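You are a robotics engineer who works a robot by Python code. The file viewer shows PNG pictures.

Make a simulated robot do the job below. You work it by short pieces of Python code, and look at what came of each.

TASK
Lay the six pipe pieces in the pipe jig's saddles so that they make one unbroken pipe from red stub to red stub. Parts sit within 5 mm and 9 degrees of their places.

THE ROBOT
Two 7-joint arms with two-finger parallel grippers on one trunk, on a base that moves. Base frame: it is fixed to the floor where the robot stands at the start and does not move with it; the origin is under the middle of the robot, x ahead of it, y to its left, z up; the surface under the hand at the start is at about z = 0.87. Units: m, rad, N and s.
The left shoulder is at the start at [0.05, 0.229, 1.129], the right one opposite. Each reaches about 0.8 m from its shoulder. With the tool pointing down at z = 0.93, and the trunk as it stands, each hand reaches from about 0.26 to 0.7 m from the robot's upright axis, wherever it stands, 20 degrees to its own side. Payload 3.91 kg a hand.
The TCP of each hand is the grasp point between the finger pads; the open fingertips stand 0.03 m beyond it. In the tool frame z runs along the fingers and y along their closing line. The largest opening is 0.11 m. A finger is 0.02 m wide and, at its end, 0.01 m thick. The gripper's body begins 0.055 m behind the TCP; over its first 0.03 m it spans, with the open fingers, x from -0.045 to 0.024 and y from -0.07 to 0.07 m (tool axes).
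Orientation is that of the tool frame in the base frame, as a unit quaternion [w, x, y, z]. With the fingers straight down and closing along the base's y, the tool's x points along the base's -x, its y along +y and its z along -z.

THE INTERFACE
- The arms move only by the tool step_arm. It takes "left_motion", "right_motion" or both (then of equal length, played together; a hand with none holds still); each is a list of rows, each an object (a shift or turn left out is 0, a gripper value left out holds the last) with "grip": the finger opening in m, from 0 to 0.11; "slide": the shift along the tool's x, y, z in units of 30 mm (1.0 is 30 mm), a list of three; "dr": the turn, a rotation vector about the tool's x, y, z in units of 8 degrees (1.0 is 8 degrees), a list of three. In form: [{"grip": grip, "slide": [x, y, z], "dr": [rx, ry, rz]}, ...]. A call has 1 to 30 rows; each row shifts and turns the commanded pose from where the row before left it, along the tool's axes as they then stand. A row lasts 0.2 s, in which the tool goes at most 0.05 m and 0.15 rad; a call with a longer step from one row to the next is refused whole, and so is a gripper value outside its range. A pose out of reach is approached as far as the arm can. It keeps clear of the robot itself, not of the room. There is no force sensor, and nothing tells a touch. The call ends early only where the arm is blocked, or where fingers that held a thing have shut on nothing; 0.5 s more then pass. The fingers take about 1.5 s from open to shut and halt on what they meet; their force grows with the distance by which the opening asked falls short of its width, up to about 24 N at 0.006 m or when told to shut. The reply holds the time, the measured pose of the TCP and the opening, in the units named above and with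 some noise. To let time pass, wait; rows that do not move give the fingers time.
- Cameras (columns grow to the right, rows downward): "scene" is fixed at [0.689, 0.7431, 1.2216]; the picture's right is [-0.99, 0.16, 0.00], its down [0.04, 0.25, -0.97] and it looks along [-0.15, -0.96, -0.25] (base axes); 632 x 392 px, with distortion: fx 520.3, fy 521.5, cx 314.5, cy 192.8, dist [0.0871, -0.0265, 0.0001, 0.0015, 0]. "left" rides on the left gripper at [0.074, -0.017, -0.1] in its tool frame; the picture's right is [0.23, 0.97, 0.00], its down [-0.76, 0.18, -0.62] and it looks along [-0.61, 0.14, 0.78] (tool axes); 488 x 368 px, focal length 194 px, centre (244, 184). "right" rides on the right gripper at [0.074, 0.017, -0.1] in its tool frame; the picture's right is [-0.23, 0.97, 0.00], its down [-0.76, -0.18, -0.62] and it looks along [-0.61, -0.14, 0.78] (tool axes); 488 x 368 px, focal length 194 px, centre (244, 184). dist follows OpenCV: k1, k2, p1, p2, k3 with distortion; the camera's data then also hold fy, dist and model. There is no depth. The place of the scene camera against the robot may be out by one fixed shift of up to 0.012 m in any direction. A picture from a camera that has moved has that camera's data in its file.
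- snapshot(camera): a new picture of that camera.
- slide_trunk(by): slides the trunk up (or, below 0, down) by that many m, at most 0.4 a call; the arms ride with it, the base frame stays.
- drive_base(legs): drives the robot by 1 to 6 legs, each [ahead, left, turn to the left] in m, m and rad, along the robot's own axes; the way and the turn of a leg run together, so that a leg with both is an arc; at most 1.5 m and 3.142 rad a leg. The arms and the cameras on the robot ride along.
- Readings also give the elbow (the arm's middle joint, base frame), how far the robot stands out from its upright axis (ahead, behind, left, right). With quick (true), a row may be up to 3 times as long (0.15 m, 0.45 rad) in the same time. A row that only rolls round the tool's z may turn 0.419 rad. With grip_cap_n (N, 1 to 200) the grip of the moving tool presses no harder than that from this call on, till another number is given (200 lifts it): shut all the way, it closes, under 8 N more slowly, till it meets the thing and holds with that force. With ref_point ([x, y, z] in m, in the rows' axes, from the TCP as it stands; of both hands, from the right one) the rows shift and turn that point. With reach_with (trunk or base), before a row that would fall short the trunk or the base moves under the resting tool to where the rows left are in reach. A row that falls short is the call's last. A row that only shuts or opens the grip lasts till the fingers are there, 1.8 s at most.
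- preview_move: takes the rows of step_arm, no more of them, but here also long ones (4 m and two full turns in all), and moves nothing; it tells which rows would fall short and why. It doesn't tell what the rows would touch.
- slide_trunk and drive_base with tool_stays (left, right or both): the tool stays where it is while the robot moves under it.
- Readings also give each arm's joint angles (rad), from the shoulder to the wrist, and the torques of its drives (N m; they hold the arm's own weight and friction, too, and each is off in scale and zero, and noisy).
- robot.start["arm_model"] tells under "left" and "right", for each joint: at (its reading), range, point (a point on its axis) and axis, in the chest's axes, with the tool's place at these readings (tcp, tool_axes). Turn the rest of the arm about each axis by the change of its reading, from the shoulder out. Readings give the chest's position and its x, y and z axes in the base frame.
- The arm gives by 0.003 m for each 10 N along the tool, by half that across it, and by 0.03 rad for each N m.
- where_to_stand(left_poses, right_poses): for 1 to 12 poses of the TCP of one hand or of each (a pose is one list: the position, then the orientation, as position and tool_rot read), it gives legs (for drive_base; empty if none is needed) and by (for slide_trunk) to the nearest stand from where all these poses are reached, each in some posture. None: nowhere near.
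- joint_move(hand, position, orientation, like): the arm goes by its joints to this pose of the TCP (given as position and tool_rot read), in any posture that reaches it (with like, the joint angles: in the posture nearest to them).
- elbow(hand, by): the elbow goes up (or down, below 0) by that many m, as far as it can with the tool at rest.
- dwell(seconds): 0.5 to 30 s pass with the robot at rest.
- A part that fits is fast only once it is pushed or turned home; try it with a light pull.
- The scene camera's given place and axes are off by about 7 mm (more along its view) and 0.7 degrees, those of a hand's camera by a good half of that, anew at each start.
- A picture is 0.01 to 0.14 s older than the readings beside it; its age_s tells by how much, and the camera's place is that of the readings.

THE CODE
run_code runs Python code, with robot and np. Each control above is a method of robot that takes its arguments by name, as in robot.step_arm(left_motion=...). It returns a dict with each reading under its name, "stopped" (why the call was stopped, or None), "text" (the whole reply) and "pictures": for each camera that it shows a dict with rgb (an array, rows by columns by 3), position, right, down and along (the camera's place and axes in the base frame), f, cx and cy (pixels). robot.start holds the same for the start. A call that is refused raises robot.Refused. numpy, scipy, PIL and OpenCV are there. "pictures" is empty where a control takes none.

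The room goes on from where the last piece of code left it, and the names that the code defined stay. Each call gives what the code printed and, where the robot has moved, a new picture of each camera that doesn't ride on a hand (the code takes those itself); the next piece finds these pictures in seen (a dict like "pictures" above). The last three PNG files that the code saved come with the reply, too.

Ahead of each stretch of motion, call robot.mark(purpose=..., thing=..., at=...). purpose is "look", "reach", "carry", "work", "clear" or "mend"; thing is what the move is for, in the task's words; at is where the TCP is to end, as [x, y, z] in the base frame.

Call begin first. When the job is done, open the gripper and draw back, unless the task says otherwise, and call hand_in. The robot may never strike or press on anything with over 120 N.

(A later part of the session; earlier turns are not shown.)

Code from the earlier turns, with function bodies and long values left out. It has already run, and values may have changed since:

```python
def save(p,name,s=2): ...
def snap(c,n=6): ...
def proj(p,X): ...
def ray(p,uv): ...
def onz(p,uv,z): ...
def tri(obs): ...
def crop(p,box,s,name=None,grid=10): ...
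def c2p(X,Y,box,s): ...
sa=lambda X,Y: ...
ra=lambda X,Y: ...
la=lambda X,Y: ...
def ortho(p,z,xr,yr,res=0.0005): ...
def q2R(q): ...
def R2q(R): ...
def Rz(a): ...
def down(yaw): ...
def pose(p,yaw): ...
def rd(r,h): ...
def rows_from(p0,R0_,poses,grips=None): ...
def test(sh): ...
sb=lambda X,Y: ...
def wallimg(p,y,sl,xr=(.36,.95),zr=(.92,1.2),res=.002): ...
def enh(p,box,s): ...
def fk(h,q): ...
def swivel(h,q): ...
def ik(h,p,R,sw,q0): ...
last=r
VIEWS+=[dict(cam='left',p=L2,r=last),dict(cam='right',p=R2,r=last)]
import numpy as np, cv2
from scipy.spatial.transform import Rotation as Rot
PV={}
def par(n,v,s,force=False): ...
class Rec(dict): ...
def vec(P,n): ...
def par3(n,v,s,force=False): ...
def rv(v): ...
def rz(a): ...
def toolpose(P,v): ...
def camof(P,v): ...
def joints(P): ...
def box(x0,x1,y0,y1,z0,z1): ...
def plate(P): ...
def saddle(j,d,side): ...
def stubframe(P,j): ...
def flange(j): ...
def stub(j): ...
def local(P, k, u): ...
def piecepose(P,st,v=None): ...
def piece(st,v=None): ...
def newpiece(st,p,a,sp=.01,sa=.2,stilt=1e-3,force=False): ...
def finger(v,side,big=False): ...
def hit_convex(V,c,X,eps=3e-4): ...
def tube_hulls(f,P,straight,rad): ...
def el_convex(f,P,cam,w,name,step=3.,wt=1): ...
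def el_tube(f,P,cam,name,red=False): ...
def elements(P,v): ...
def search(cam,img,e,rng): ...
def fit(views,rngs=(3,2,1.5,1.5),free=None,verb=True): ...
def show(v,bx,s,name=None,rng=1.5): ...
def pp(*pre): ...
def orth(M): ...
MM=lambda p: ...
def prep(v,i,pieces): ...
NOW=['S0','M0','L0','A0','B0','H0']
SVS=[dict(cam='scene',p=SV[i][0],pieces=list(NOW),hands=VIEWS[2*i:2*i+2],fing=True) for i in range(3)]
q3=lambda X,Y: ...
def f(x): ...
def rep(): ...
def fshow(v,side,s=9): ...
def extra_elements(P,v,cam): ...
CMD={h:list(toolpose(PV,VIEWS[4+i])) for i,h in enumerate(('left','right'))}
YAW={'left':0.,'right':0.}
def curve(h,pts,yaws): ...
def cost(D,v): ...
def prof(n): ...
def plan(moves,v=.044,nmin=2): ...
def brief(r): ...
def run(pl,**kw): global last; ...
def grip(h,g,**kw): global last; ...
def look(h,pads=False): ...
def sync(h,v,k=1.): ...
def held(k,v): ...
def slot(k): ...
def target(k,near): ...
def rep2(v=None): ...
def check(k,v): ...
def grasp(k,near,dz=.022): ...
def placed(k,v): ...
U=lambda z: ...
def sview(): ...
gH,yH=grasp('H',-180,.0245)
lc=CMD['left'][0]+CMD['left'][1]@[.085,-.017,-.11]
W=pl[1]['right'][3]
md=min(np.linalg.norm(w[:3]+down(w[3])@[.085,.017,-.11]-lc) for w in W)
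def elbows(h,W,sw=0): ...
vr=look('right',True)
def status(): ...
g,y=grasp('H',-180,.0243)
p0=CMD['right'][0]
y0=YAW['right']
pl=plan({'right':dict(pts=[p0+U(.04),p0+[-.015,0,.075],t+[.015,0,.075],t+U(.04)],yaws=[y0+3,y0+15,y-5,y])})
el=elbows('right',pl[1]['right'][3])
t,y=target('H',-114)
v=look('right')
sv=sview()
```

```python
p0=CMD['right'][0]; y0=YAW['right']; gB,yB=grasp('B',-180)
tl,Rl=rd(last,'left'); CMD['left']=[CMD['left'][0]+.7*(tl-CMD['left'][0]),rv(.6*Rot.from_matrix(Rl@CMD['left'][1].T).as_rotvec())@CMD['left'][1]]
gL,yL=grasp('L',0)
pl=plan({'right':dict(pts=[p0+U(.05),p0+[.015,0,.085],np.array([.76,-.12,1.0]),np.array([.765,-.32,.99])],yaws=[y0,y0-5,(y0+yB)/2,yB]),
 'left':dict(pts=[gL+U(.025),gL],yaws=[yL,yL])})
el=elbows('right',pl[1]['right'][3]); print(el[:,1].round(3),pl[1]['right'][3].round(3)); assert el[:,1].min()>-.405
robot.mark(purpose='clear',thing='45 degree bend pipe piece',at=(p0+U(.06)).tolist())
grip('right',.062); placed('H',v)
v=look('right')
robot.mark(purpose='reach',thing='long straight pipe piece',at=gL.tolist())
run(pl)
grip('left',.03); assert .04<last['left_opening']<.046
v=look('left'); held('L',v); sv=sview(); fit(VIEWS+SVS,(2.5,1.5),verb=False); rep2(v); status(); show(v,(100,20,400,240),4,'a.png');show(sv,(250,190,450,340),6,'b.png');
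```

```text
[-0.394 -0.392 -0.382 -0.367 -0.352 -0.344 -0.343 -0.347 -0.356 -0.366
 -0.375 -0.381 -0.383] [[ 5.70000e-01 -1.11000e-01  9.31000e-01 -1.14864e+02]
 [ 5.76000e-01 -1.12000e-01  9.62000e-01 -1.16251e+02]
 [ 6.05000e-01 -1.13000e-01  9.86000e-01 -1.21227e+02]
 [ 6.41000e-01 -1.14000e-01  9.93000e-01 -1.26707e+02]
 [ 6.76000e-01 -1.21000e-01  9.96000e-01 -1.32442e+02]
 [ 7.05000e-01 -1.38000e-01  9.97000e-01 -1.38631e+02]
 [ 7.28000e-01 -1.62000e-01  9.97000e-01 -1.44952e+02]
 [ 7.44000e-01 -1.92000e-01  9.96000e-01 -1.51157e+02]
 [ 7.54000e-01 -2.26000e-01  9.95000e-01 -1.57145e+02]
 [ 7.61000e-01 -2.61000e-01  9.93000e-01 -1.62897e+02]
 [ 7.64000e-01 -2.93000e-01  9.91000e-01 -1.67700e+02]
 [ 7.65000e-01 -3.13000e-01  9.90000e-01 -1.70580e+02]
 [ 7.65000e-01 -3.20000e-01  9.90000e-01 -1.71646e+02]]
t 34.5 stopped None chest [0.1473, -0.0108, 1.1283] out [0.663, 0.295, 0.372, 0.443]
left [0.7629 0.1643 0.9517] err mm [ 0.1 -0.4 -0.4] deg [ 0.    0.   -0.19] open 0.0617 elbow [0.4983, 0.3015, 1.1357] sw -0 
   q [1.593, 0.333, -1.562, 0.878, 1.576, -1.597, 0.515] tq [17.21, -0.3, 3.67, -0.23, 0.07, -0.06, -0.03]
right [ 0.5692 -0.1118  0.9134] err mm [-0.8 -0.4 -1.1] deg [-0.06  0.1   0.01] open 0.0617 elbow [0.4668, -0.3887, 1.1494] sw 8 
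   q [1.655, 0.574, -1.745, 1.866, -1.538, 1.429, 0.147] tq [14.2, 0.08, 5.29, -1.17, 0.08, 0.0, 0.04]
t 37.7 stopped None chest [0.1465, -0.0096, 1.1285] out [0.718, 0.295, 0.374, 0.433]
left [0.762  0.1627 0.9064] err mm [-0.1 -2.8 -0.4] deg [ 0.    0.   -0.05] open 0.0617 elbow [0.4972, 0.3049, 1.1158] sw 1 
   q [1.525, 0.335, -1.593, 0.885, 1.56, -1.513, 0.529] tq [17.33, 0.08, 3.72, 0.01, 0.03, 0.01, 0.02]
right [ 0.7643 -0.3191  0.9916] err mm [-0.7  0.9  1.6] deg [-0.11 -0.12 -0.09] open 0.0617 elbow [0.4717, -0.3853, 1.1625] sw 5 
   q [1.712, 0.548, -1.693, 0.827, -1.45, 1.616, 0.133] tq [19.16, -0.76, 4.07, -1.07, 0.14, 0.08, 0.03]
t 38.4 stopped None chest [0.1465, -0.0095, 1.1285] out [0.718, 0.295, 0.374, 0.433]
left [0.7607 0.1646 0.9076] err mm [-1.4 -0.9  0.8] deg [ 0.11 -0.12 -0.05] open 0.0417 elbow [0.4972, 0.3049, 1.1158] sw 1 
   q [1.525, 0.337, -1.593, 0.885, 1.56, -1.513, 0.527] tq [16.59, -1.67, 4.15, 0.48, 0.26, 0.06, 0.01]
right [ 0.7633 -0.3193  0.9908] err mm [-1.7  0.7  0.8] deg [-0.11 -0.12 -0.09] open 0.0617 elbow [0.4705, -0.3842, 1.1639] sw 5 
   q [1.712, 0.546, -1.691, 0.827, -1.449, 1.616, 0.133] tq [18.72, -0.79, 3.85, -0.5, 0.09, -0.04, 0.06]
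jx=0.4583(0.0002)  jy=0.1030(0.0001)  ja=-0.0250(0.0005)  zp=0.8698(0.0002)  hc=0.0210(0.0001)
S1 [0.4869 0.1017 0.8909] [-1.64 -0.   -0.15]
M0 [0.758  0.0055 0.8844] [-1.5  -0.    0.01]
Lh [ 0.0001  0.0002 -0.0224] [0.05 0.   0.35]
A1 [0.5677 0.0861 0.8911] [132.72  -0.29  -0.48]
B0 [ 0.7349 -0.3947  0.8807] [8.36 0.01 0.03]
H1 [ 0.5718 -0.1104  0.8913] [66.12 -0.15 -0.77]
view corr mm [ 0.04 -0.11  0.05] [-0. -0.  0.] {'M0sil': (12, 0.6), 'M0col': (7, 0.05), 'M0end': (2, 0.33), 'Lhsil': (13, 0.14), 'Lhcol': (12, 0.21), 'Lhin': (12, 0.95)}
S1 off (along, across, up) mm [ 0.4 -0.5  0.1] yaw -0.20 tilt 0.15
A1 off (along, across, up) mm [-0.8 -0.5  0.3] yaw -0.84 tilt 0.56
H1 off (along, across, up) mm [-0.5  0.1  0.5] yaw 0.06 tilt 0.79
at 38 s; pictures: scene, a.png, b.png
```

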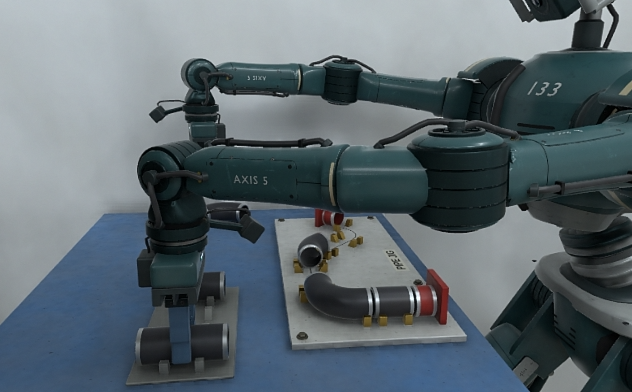

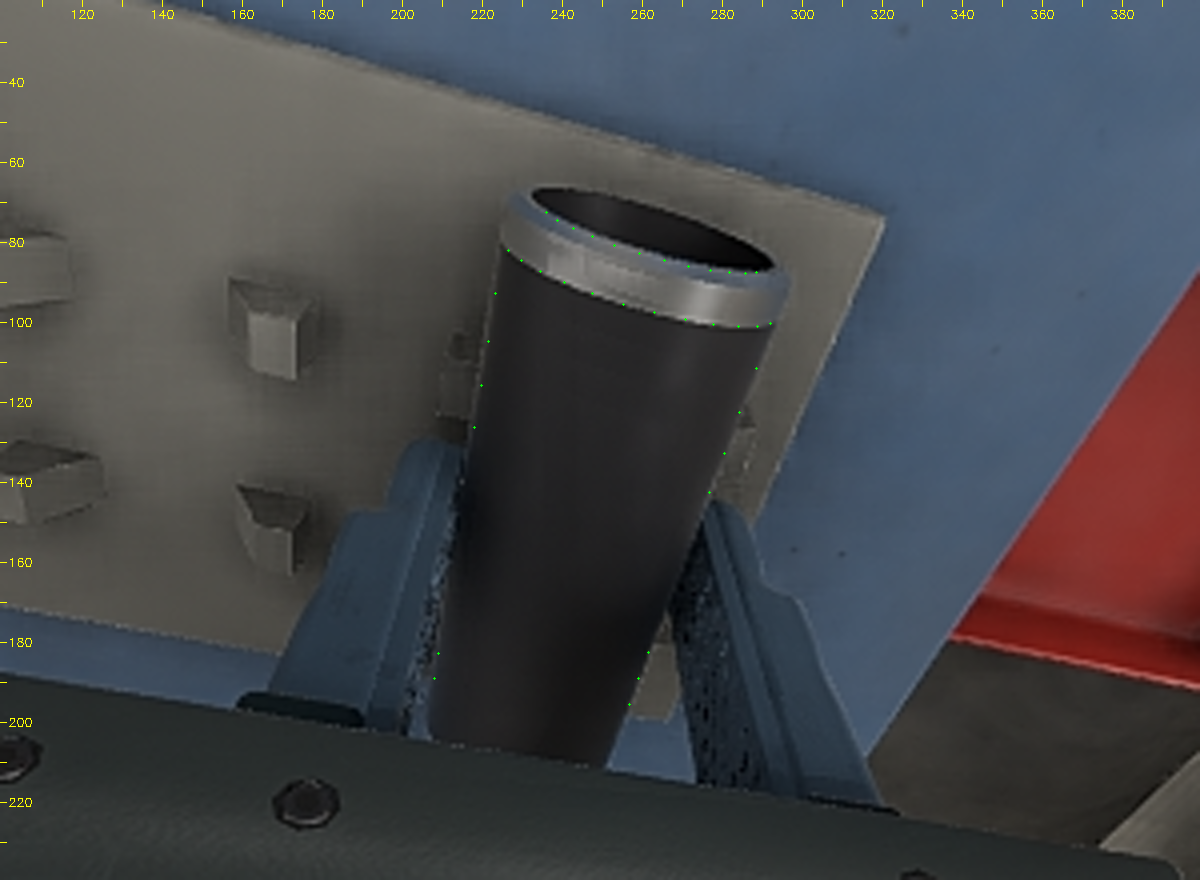

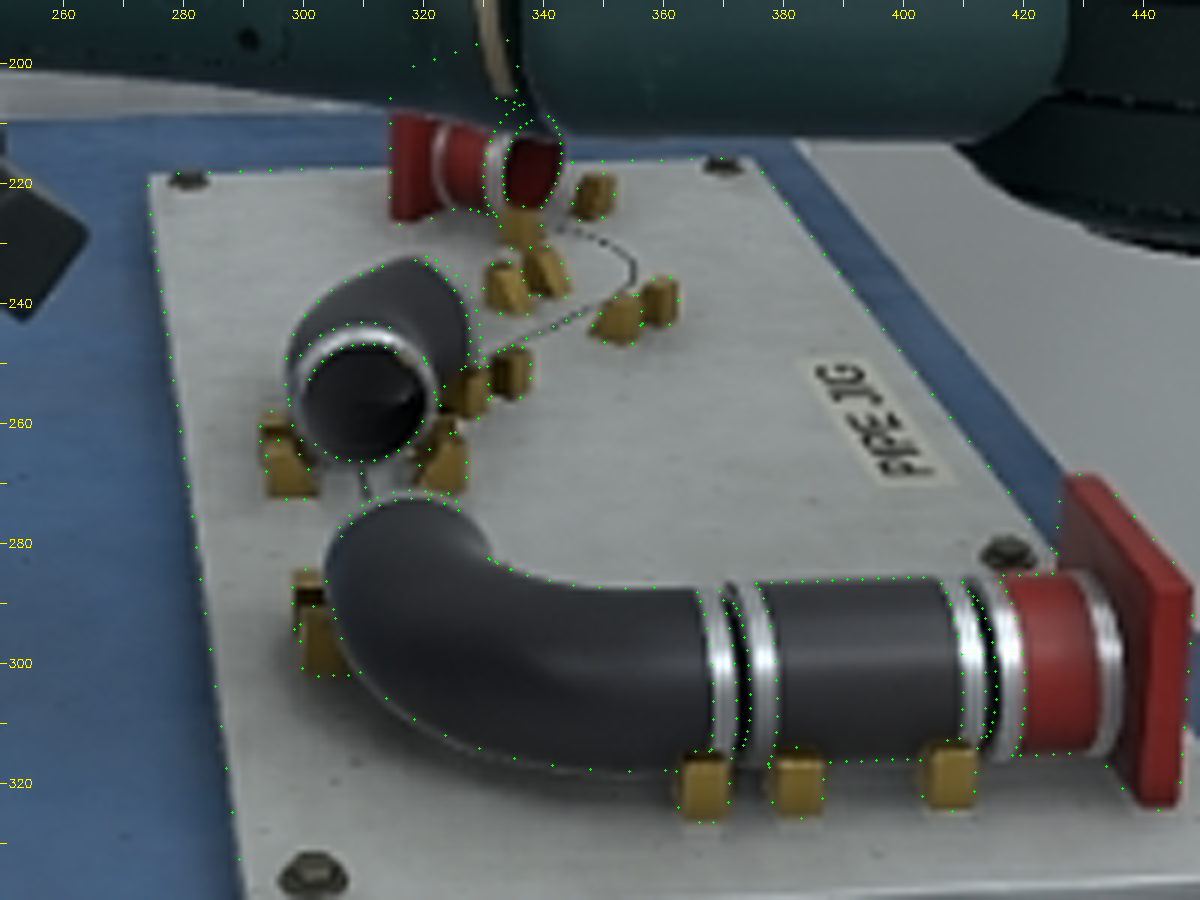

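```python
t,y=target('L',-90); p0=CMD['left'][0]; y0=YAW['left']
pl=plan({'left':dict(pts=[p0+U(.05),p0+[-.012,-.012,.095],t+[.015,.015,.09],t+U(.052)],yaws=[y0,y0-12,y+8,y])})
print(pl[1]['left'][3].round(3)[:3])
robot.mark(purpose='carry',thing='long straight pipe piece',at=t.tolist())
run(pl)
def gaps(v=None):
    J=joints(PV); ends=[]
    for j in(0,6):
        C,T,Z=stub(j)(PV,np.array([-1.])); ends.append(('stub',C[0]))
    for st in NOW:
        if st[1]!='0':
            C,T,Z=piece(st,v)(PV,np.array([-1.,1])); ends+=[(st,c) for c in C]
    for j,(p,a) in enumerate(J):
        print('joint',j,[(n,((rz(-a)@(c-p)-[0,0,PV['hc']])*1e3).round(1).tolist()) for n,c in ends if np.linalg.norm((c-p)[:2])<.02])
v=look('left'); sv=sview(); fit(VIEWS+SVS,(2.5,1.5,1.2),verb=False); rep2(v); check('L',v); show(v,(0,0,488,280),3,'a.png');show(sv,(250,190,450,340),6,'b.png');status();gaps(v)
```

```text
[[  0.762   0.165   0.924  -1.487]
 [  0.757   0.16    0.955  -4.736]
 [  0.745   0.148   0.976 -12.017]]
t 41.9 stopped None chest [0.1468, -0.0101, 1.1287] out [0.719, 0.295, 0.332, 0.432]
left [ 0.5781 -0.02    0.9662] err mm [ 0.3 -0.3  1. ] deg [0.08 0.08 0.19] open 0.0417 elbow [0.5021, 0.2704, 1.1412] sw -0 
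   q [1.611, 0.227, -1.531, 1.611, 1.613, -1.62, -0.208] tq [14.62, 0.37, 5.31, -0.47, -0.02, -0.04, -0.01]
right [ 0.7638 -0.3192  0.9903] err mm [-1.2  0.8  0.3] deg [ 0.    0.   -0.09] open 0.0617 elbow [0.4712, -0.3819, 1.166] sw 5 
   q [1.712, 0.545, -1.691, 0.822, -1.449, 1.618, 0.131] tq [18.76, -0.5, 3.9, -0.82, 0.05, -0.03, 0.11]
jx=0.4583(0.0002)  jy=0.1029(0.0001)  ja=-0.0250(0.0005)  zp=0.8698(0.0002)  hc=0.0210(0.0001)
S1 [0.4869 0.1016 0.8909] [-1.61 -0.   -0.08]
M0 [0.758  0.0055 0.8845] [-1.49 -0.    0.03]
Lh [-0.0002  0.0002 -0.0221] [0.11 0.   0.76]
A1 [0.5677 0.086  0.8911] [132.8    0.    -0.36]
B0 [ 0.735  -0.3945  0.8807] [8.4  0.01 0.02]
H1 [ 0.5717 -0.1104  0.8912] [ 6.625e+01  4.000e-02 -9.600e-01]
view corr mm [-0.68  0.15  0.25] [0.01 0.01 0.01] {'plate': (25, 0.04), 'sad': (27, 0.29), 'M0sil': (22, 0.51), 'M0col': (22, 0.13), 'M0in': (12, 0.11), 'M0in2': (15, 0.23), 'M0end': (11, 0.15), 'Lhsil': (15, 0.3), 'Lhcol': (12, 0.27), 'Lhin': (12, 0.48), 'A1sil': (6, 0.21), 'A1col': (12, 0.13), 'A1end': (12, 0.8)}
L off slot (along, across, up) mm [-0.1 -0.  52.8] yaw 0.31 z axis [ 0.001 -0.014  1.   ]
S1 off (along, across, up) mm [ 0.4 -0.5  0.1] yaw -0.18 tilt 0.08
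A1 off (along, across, up) mm [-0.8 -0.6  0.3] yaw -0.77 tilt 0.36
H1 off (along, across, up) mm [-0.5  0.2  0.5] yaw 0.18 tilt 0.96
joint 0 [('stub', [-1.6, -0.0, 0.0]), ('S1', [2.1, -0.5, 0.1])]
joint 1 [('S1', [-1.2, -0.6, 0.2]), ('A1', [3.0, 0.6, 0.6])]
joint 2 [('Lh', [1.7, -0.3, 53.6]), ('A1', [-1.6, 0.3, 0.0])]
joint 3 [('Lh', [-1.9, 0.3, 52.1]), ('H1', [1.8, -0.5, 1.0])]
joint 4 [('H1', [-0.9, 0.1, -0.1])]
joint 5 []
joint 6 [('stub', [1.6, 0.0, 0.0])]
at 42 s; pictures: scene, a.png, b.png
```

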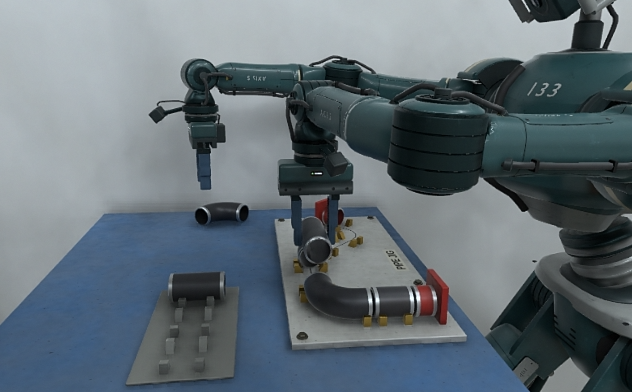

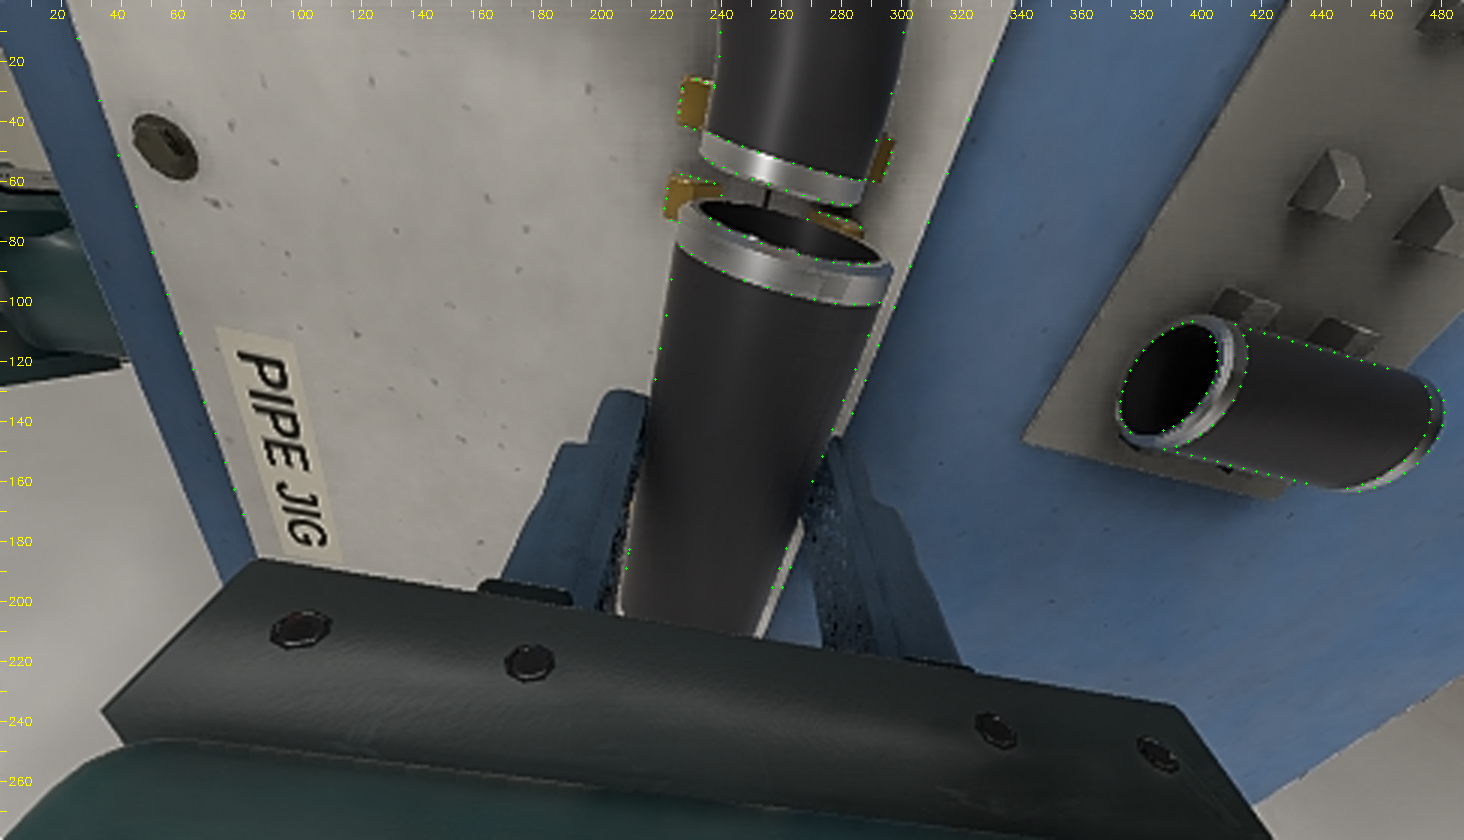

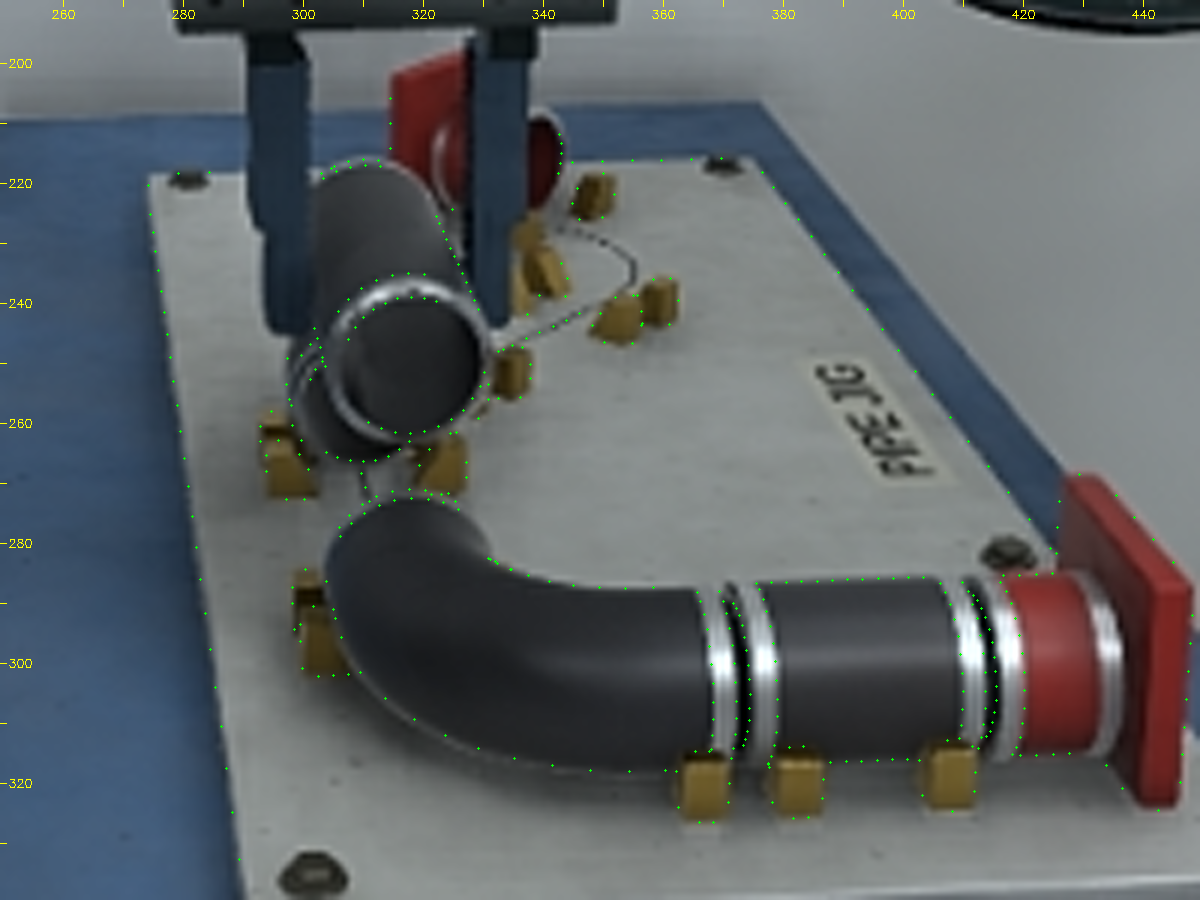

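```python
sync('left',v,.7)
t,y=target('L',-90); t=t+U(.0004)
run(plan({'left':dict(pts=[t+U(.045),t+U(.02),t],yaws=[y]*3)},v=.018))
v=look('left'); sv=sview(); fit(VIEWS+SVS,(2,1.2),verb=False); rep2(v); check('L',v); show(v,(100,20,400,240),4,'a.png');show(sv,(250,190,450,340),6,'b.png');gaps(v)
```

```text
t 43.3 stopped None chest [0.148, -0.0091, 1.1277] out [0.719, 0.295, 0.331, 0.432]
left [ 0.5776 -0.0212  0.9133] err mm [-0.3 -1.   0. ] deg [-0.09 -0.4  -0.08] open 0.0417 elbow [0.5011, 0.2686, 1.1161] sw 1 
   q [1.538, 0.225, -1.609, 1.614, 1.531, -1.525, -0.209] tq [13.79, -0.66, 4.9, 0.59, -0.07, -0.17, 0.15]
right [ 0.7637 -0.3193  0.9903] err mm [-1.3  0.7  0.3] deg [ 0.    0.   -0.09] open 0.0617 elbow [0.4686, -0.3832, 1.1665] sw 5 
   q [1.712, 0.545, -1.691, 0.824, -1.449, 1.616, 0.131] tq [18.65, -0.51, 4.15, -0.74, 0.1, -0.01, 0.05]
jx=0.4583(0.0001)  jy=0.1028(0.0001)  ja=-0.0250(0.0004)  zp=0.8698(0.0002)  hc=0.0210(0.0001)
S1 [0.4869 0.1016 0.8909] [-1.59 -0.   -0.06]
M0 [0.758  0.0055 0.8845] [-1.48 -0.    0.03]
Lh [-0.0003  0.0002 -0.022 ] [0.06 0.   0.85]
A1 [0.5677 0.086  0.8911] [132.81   0.14  -0.27]
B0 [ 0.735  -0.3945  0.8808] [8.4  0.01 0.03]
H1 [ 0.5717 -0.1104  0.8912] [ 6.63e+01  4.00e-02 -8.50e-01]
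view corr mm [-0.36  0.19  0.11] [ 0.01 -0.   -0.01] {'plate': (8, 0.13), 'sad': (35, 0.41), 'M0sil': (13, 0.12), 'M0col': (10, 0.29), 'M0in': (12, 0.29), 'M0in2': (14, 0.22), 'Lhsil': (16, 0.43), 'Lhcol': (12, 0.23), 'Lhin': (12, 0.51), 'A1sil': (4, 0.45), 'A1col': (12, 0.44), 'A1end': (11, 0.39)}
L off slot (along, across, up) mm [ 1.5  0.4 -0. ] yaw -0.13 z axis [-0.008 -0.013  1.   ]
joint 0 [('stub', [-1.6, 0.0, -0.0]), ('S1', [2.1, -0.5, 0.1])]
joint 1 [('S1', [-1.2, -0.6, 0.2]), ('A1', [3.0, 0.6, 0.6])]
joint 2 [('Lh', [3.2, 0.5, 0.7]), ('A1', [-1.6, 0.3, 0.2])]
joint 3 [('Lh', [-0.3, 0.3, -0.7]), ('H1', [1.9, -0.6, 0.9])]
joint 4 [('H1', [-0.8, 0.1, -0.1])]
joint 5 []
joint 6 [('stub', [1.6, 0.0, -0.0])]
at 43 s; pictures: scene, a.png, b.png
```

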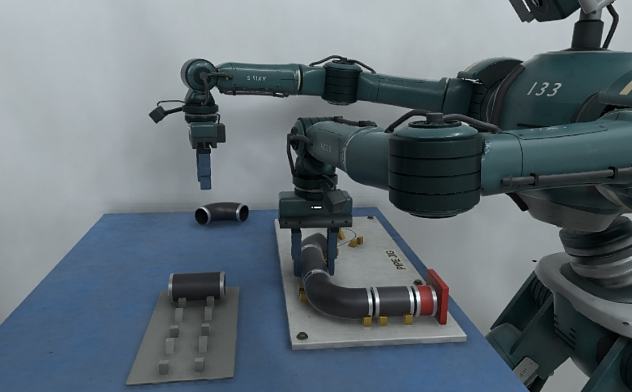

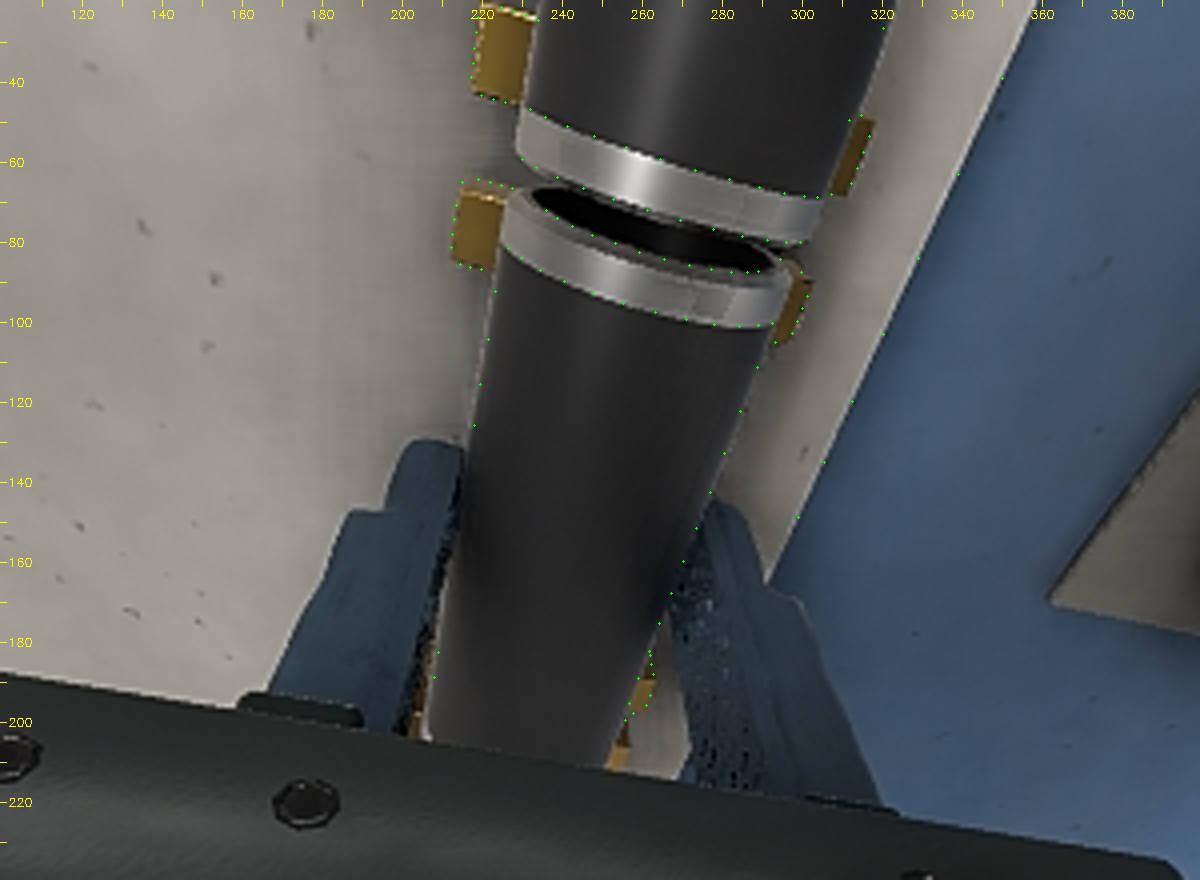

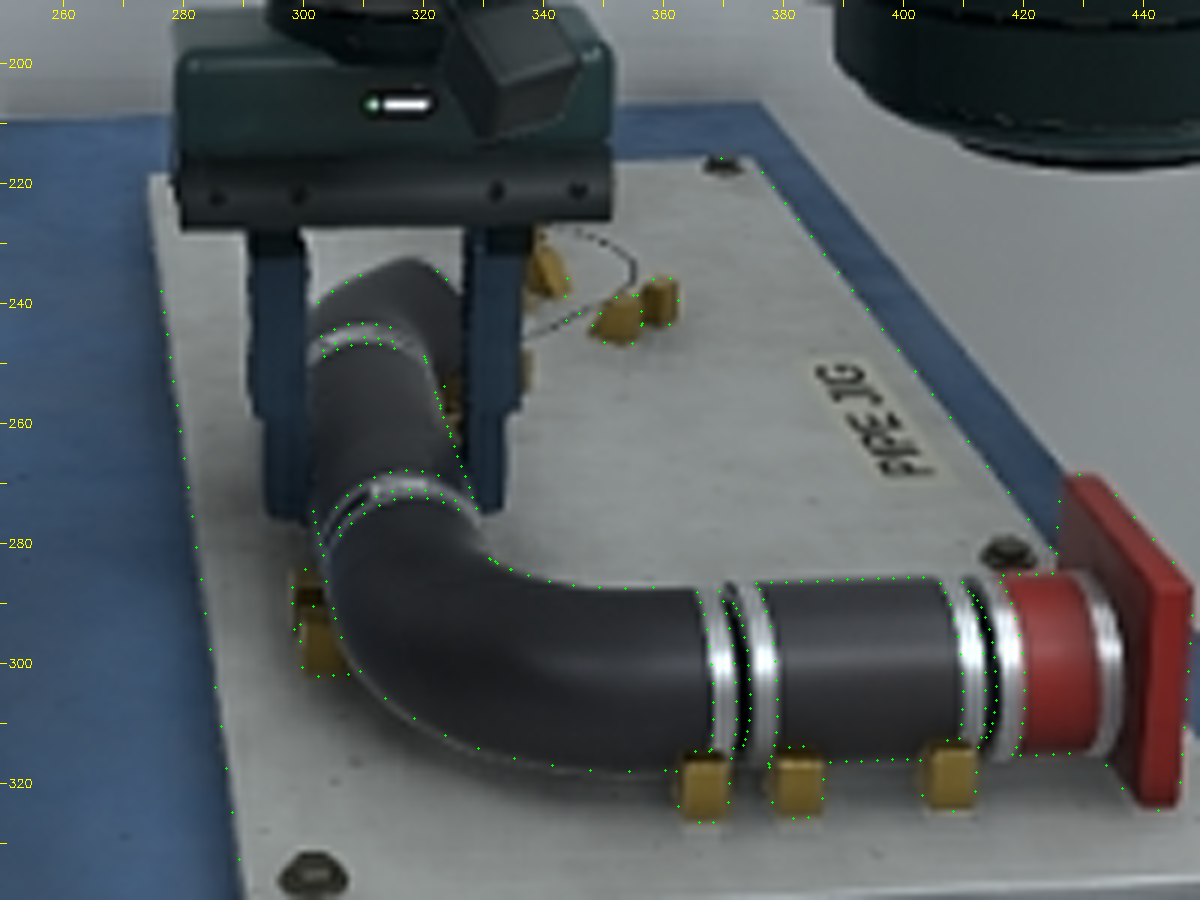

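```python
gM,yM=grasp('M',-180); p0=CMD['left'][0]; y0=YAW['left']; sM,aM=slot('M')
pv=robot.preview_move(left_motion=rows_from(*CMD['left'],[(p0+U(.08),down(y0)),(gM+U(.07),down(yM)),(gM,down(yM)),(gM+U(.08),down(yM)),(sM+U(.1),down(aM)),(sM+U(.022),down(aM))]))['text'];print(pv);assert 'every row' in pv
pl=plan({'left':dict(pts=[p0+U(.05),p0+[.015,0,.085],gM+[-.02,0,.09],gM+U(.046)],yaws=[y0,y0-10,yM+8,yM])})
print(pl[1]['left'][3].round(3)[:3])
robot.mark(purpose='clear',thing='long straight pipe piece',at=(p0+U(.06)).tolist())
grip('left',.062); placed('L',v)
v=look('left')
robot.mark(purpose='reach',thing='medium straight pipe piece',at=gM.tolist())
run(pl)
v=look('left',True); sv=sview(); fit(VIEWS+SVS,(2.5,1.5),verb=False); rep2(v); status(); show(v,(0,0,488,280),3,'a.png');
```

```text
every row is in reach
[[ 5.78000e-01 -2.00000e-02  9.30000e-01 -9.17730e+01]
 [ 5.84000e-01 -2.00000e-02  9.61000e-01 -9.49400e+01]
 [ 5.97000e-01 -1.80000e-02  9.78000e-01 -1.02274e+02]]
t 44.1 stopped None chest [0.1479, -0.009, 1.1277] out [0.718, 0.295, 0.332, 0.432]
left [ 0.5768 -0.0219  0.914 ] err mm [-1.1 -1.7  0.7] deg [-0.   -0.32 -0.08] open 0.0618 elbow [0.5005, 0.2712, 1.1224] sw 1 
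   q [1.538, 0.225, -1.609, 1.62, 1.529, -1.525, -0.206] tq [13.37, 0.1, 4.92, -0.04, 0.06, -0.05, 0.03]
right [ 0.7636 -0.3193  0.9903] err mm [-1.4  0.7  0.3] deg [ 0.01 -0.11 -0.09] open 0.0617 elbow [0.4686, -0.3832, 1.1665] sw 5 
   q [1.712, 0.545, -1.691, 0.824, -1.449, 1.616, 0.131] tq [18.92, -0.71, 3.88, -0.76, 0.1, 0.01, 0.03]
t 47.6 stopped None chest [0.1479, -0.0091, 1.1282] out [0.718, 0.295, 0.295, 0.432]
left [0.759  0.0042 0.9533] err mm [ 1.  -1.3  0.8] deg [-0.   -0.23  0.11] open 0.0618 elbow [0.5028, 0.1623, 1.132] sw -3 
   q [1.58, -0.122, -1.515, 0.501, 1.527, -1.6, -2.545] tq [16.66, -0.58, 2.28, 0.0, -0.12, 0.05, -0.04]
right [ 0.7636 -0.3193  0.9904] err mm [-1.4  0.7  0.4] deg [ 0.01 -0.11 -0.09] open 0.0617 elbow [0.4686, -0.3832, 1.1665] sw 5 
   q [1.71, 0.545, -1.691, 0.824, -1.45, 1.616, 0.131] tq [18.55, -0.56, 3.89, -1.19, 0.09, -0.06, 0.07]
jx=0.4582(0.0001)  jy=0.1028(0.0001)  ja=-0.0249(0.0004)  zp=0.8698(0.0002)  hc=0.0210(0.0001)
S1 [0.4869 0.1016 0.8909] [-1.58 -0.   -0.07]
M0 [0.7581 0.0056 0.8846] [-1.44  0.    0.04]
L1 [ 0.578  -0.0215  0.8907] [-91.55   0.     0.46]
A1 [0.5677 0.0861 0.8911] [132.76   0.17  -0.34]
B0 [ 0.735  -0.3944  0.8808] [8.38 0.01 0.03]
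H1 [ 0.5717 -0.1105  0.8911] [66.33 -0.09 -0.71]
view corr mm [-0.47 -0.64  0.05] [-0.  0. -0.] {'M0sil': (24, 0.34), 'M0col': (24, 0.08), 'M0end': (12, 0.06), 'M0in': (12, 1.16), 'B0in2': (5, 0.15), 'pad': (26, 0.18)}
S1 off (along, across, up) mm [ 0.4 -0.5  0.2] yaw -0.16 tilt 0.07
L1 off (along, across, up) mm [ 1.5 -0.1 -0.1] yaw -0.13 tilt 0.46
A1 off (along, across, up) mm [-0.7 -0.6  0.3] yaw -0.81 tilt 0.38
H1 off (along, across, up) mm [-0.6  0.2  0.3] yaw 0.25 tilt 0.72
at 48 s; pictures: scene, a.png
```

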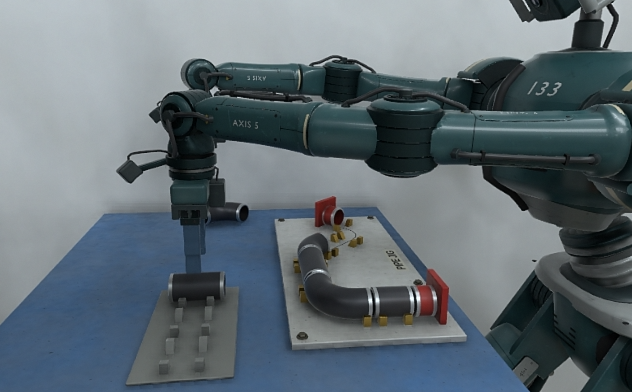

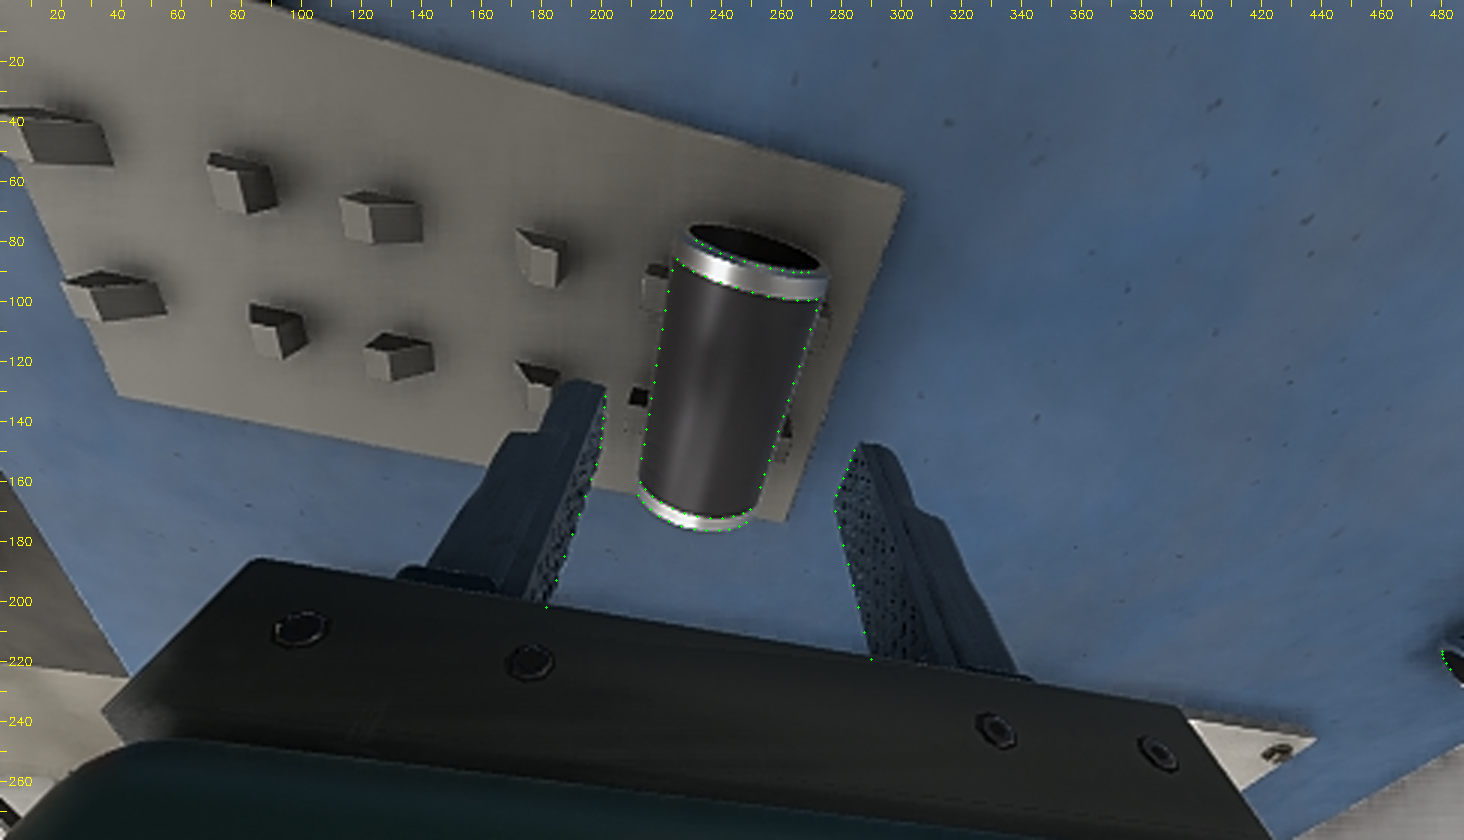

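```python
sync('left',v,.8)
g,y=grasp('M',-180)
run(plan({'left':dict(pts=[g+U(.025),g],yaws=[y,y])},v=.025))
grip('left',.03); assert .04<last['left_opening']<.046
v=look('left'); held('M',v); fit(VIEWS+SVS,(2.5,1.5),verb=False); rep2(v)
t,y=target('M',-136); p0=CMD['left'][0]; y0=YAW['left']
pl=plan({'left':dict(pts=[p0+U(.05),p0+[-.015,-.01,.1],t+[.02,.012,.1],t+U(.052)],yaws=[y0,y0+4,y-4,y])})
robot.mark(purpose='carry',thing='medium straight pipe piece',at=t.tolist())
run(pl)
v=look('left'); sv=sview(); fit(VIEWS+SVS,(2.5,1.5,1.2),verb=False); rep2(v); check('M',v); show(v,(0,0,488,280),3,'a.png');show(sv,(250,190,450,340),6,'b.png');status();gaps(v)
```

```text
t 48.5 stopped None chest [0.1479, -0.009, 1.1282] out [0.718, 0.295, 0.295, 0.432]
left [0.7577 0.005  0.905 ] err mm [-0.4 -0.6 -1.6] deg [-0.11  0.35  0.07] open 0.0618 elbow [0.5045, 0.1635, 1.1078] sw -4 
   q [1.497, -0.126, -1.52, 0.485, 1.487, -1.538, -2.557] tq [17.02, 0.18, 2.32, 0.61, -0.13, 0.04, 0.06]
right [ 0.7637 -0.3192  0.9904] err mm [-1.3  0.8  0.4] deg [ 0.01 -0.11 -0.09] open 0.0617 elbow [0.4686, -0.3832, 1.1665] sw 5 
   q [1.71, 0.545, -1.691, 0.824, -1.45, 1.616, 0.131] tq [19.01, -0.75, 4.23, -0.8, 0.05, 0.05, 0.03]
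t 49.3 stopped None chest [0.1479, -0.0091, 1.1282] out [0.718, 0.295, 0.295, 0.432]
left [0.7573 0.0057 0.9063] err mm [-0.8  0.1 -0.3] deg [-0.11  0.35  0.07] open 0.0417 elbow [0.502, 0.1628, 1.1016] sw -4 
   q [1.499, -0.126, -1.52, 0.487, 1.487, -1.539, -2.555] tq [17.33, 0.02, 2.32, -0.1, -0.09, 0.03, -0.03]
right [ 0.7636 -0.3193  0.9904] err mm [-1.4  0.7  0.4] deg [ 0.01 -0.11 -0.09] open 0.0617 elbow [0.4686, -0.3832, 1.1665] sw 5 
   q [1.71, 0.545, -1.691, 0.824, -1.449, 1.616, 0.131] tq [18.7, -0.21, 4.19, -0.86, 0.09, 0.01, 0.09]
jx=0.4582(0.0001)  jy=0.1028(0.0001)  ja=-0.0249(0.0004)  zp=0.8697(0.0002)  hc=0.0210(0.0001)
S1 [0.4869 0.1016 0.8909] [-1.58 -0.   -0.08]
Mh [-0.001   0.     -0.0207] [ 1.8018e+02  0.0000e+00 -7.0000e-02]
L1 [ 0.5779 -0.0213  0.8907] [-91.51   0.     0.8 ]
A1 [0.5677 0.086  0.8911] [132.78   0.16  -0.34]
B0 [ 0.7351 -0.3944  0.8808] [8.37 0.01 0.04]
H1 [ 0.5718 -0.1105  0.8911] [66.34 -0.13 -0.69]
view corr mm [ 0. -0. -0.] [-0. -0.  0.] {'Mhsil': (15, 0.15), 'Mhcol': (13, 0.12), 'Mhin': (12, 0.99)}
t 52.1 stopped None chest [0.148, -0.0091, 1.1279] out [0.719, 0.295, 0.295, 0.432]
left [ 0.5159 -0.1658  0.9619] err mm [-1.9  1.1 -1.6] deg [ 0.23  0.34 -0.32] open 0.0417 elbow [0.4938, 0.132, 1.1418] sw 0 
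   q [1.611, -0.22, -1.536, 1.34, 1.607, -1.609, -0.829] tq [13.51, 0.18, 5.2, -0.64, -0.01, 0.04, -0.05]
right [ 0.7638 -0.3192  0.9904] err mm [-1.2  0.8  0.4] deg [ 0.    0.   -0.09] open 0.0617 elbow [0.4686, -0.3832, 1.1665] sw 5 
   q [1.712, 0.545, -1.691, 0.824, -1.449, 1.616, 0.131] tq [18.55, -0.73, 4.03, -0.77, 0.07, -0.04, 0.09]
jx=0.4582(0.0001)  jy=0.1028(0.0001)  ja=-0.0250(0.0004)  zp=0.8697(0.0002)  hc=0.0210(0.0001)
S1 [0.4869 0.1016 0.8908] [-1.58 -0.    0.01]
Mh [-0.0018 -0.     -0.0197] [180.22  -0.    -0.71]
L1 [ 0.5778 -0.0213  0.8907] [-91.54   0.     0.85]
A1 [0.5677 0.086  0.891 ] [132.77   0.33  -0.25]
B0 [ 0.735  -0.3944  0.8807] [8.38 0.01 0.03]
H1 [ 0.5716 -0.1104  0.891 ] [66.19 -0.1  -0.63]
view corr mm [ 0.15 -0.2   0.99] [-0.02 -0.    0.01] {'plate': (37, 0.08), 'sad': (29, 0.44), 'line': (1, 0.32), 'Mhsil': (13, 0.31), 'Mhcol': (12, 0.19), 'Mhin': (12, 0.23), 'B0sil': (4, 0.5), 'B0col': (11, 0.38), 'B0in': (12, 0.3), 'B0in2': (14, 0.22), 'H1sil': (17, 0.2), 'H1col': (12, 0.08), 'H1end': (12, 0.24)}
M off slot (along, across, up) mm [-1.3 -1.4 52.3] yaw -0.31 z axis [-0.005 -0.012  1.   ]
S1 off (along, across, up) mm [ 0.4 -0.5  0.2] yaw -0.14 tilt 0.01
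L1 off (along, across, up) mm [ 1.3 -0.3  0. ] yaw -0.11 tilt 0.85
A1 off (along, across, up) mm [-0.7 -0.6  0.4] yaw -0.80 tilt 0.41
H1 off (along, across, up) mm [-0.5  0.3  0.4] yaw 0.12 tilt 0.63
joint 0 [('stub', [-1.6, 0.0, 0.0]), ('S1', [2.1, -0.5, 0.2])]
joint 1 [('S1', [-1.3, -0.6, 0.2]), ('A1', [3.0, 0.7, 0.7])]
joint 2 [('L1', [3.1, -0.2, 0.8]), ('A1', [-1.6, 0.2, 0.3])]
joint 3 [('L1', [-0.4, -0.4, -0.7]), ('H1', [1.8, -0.6, 0.7])]
joint 4 [('Mh', [0.4, -1.2, 52.8]), ('H1', [-0.8, 0.0, -0.0])]
joint 5 [('Mh', [-3.0, -1.6, 51.9])]
joint 6 [('stub', [1.6, -0.0, 0.0])]
at 52 s; pictures: scene, a.png, b.png
```

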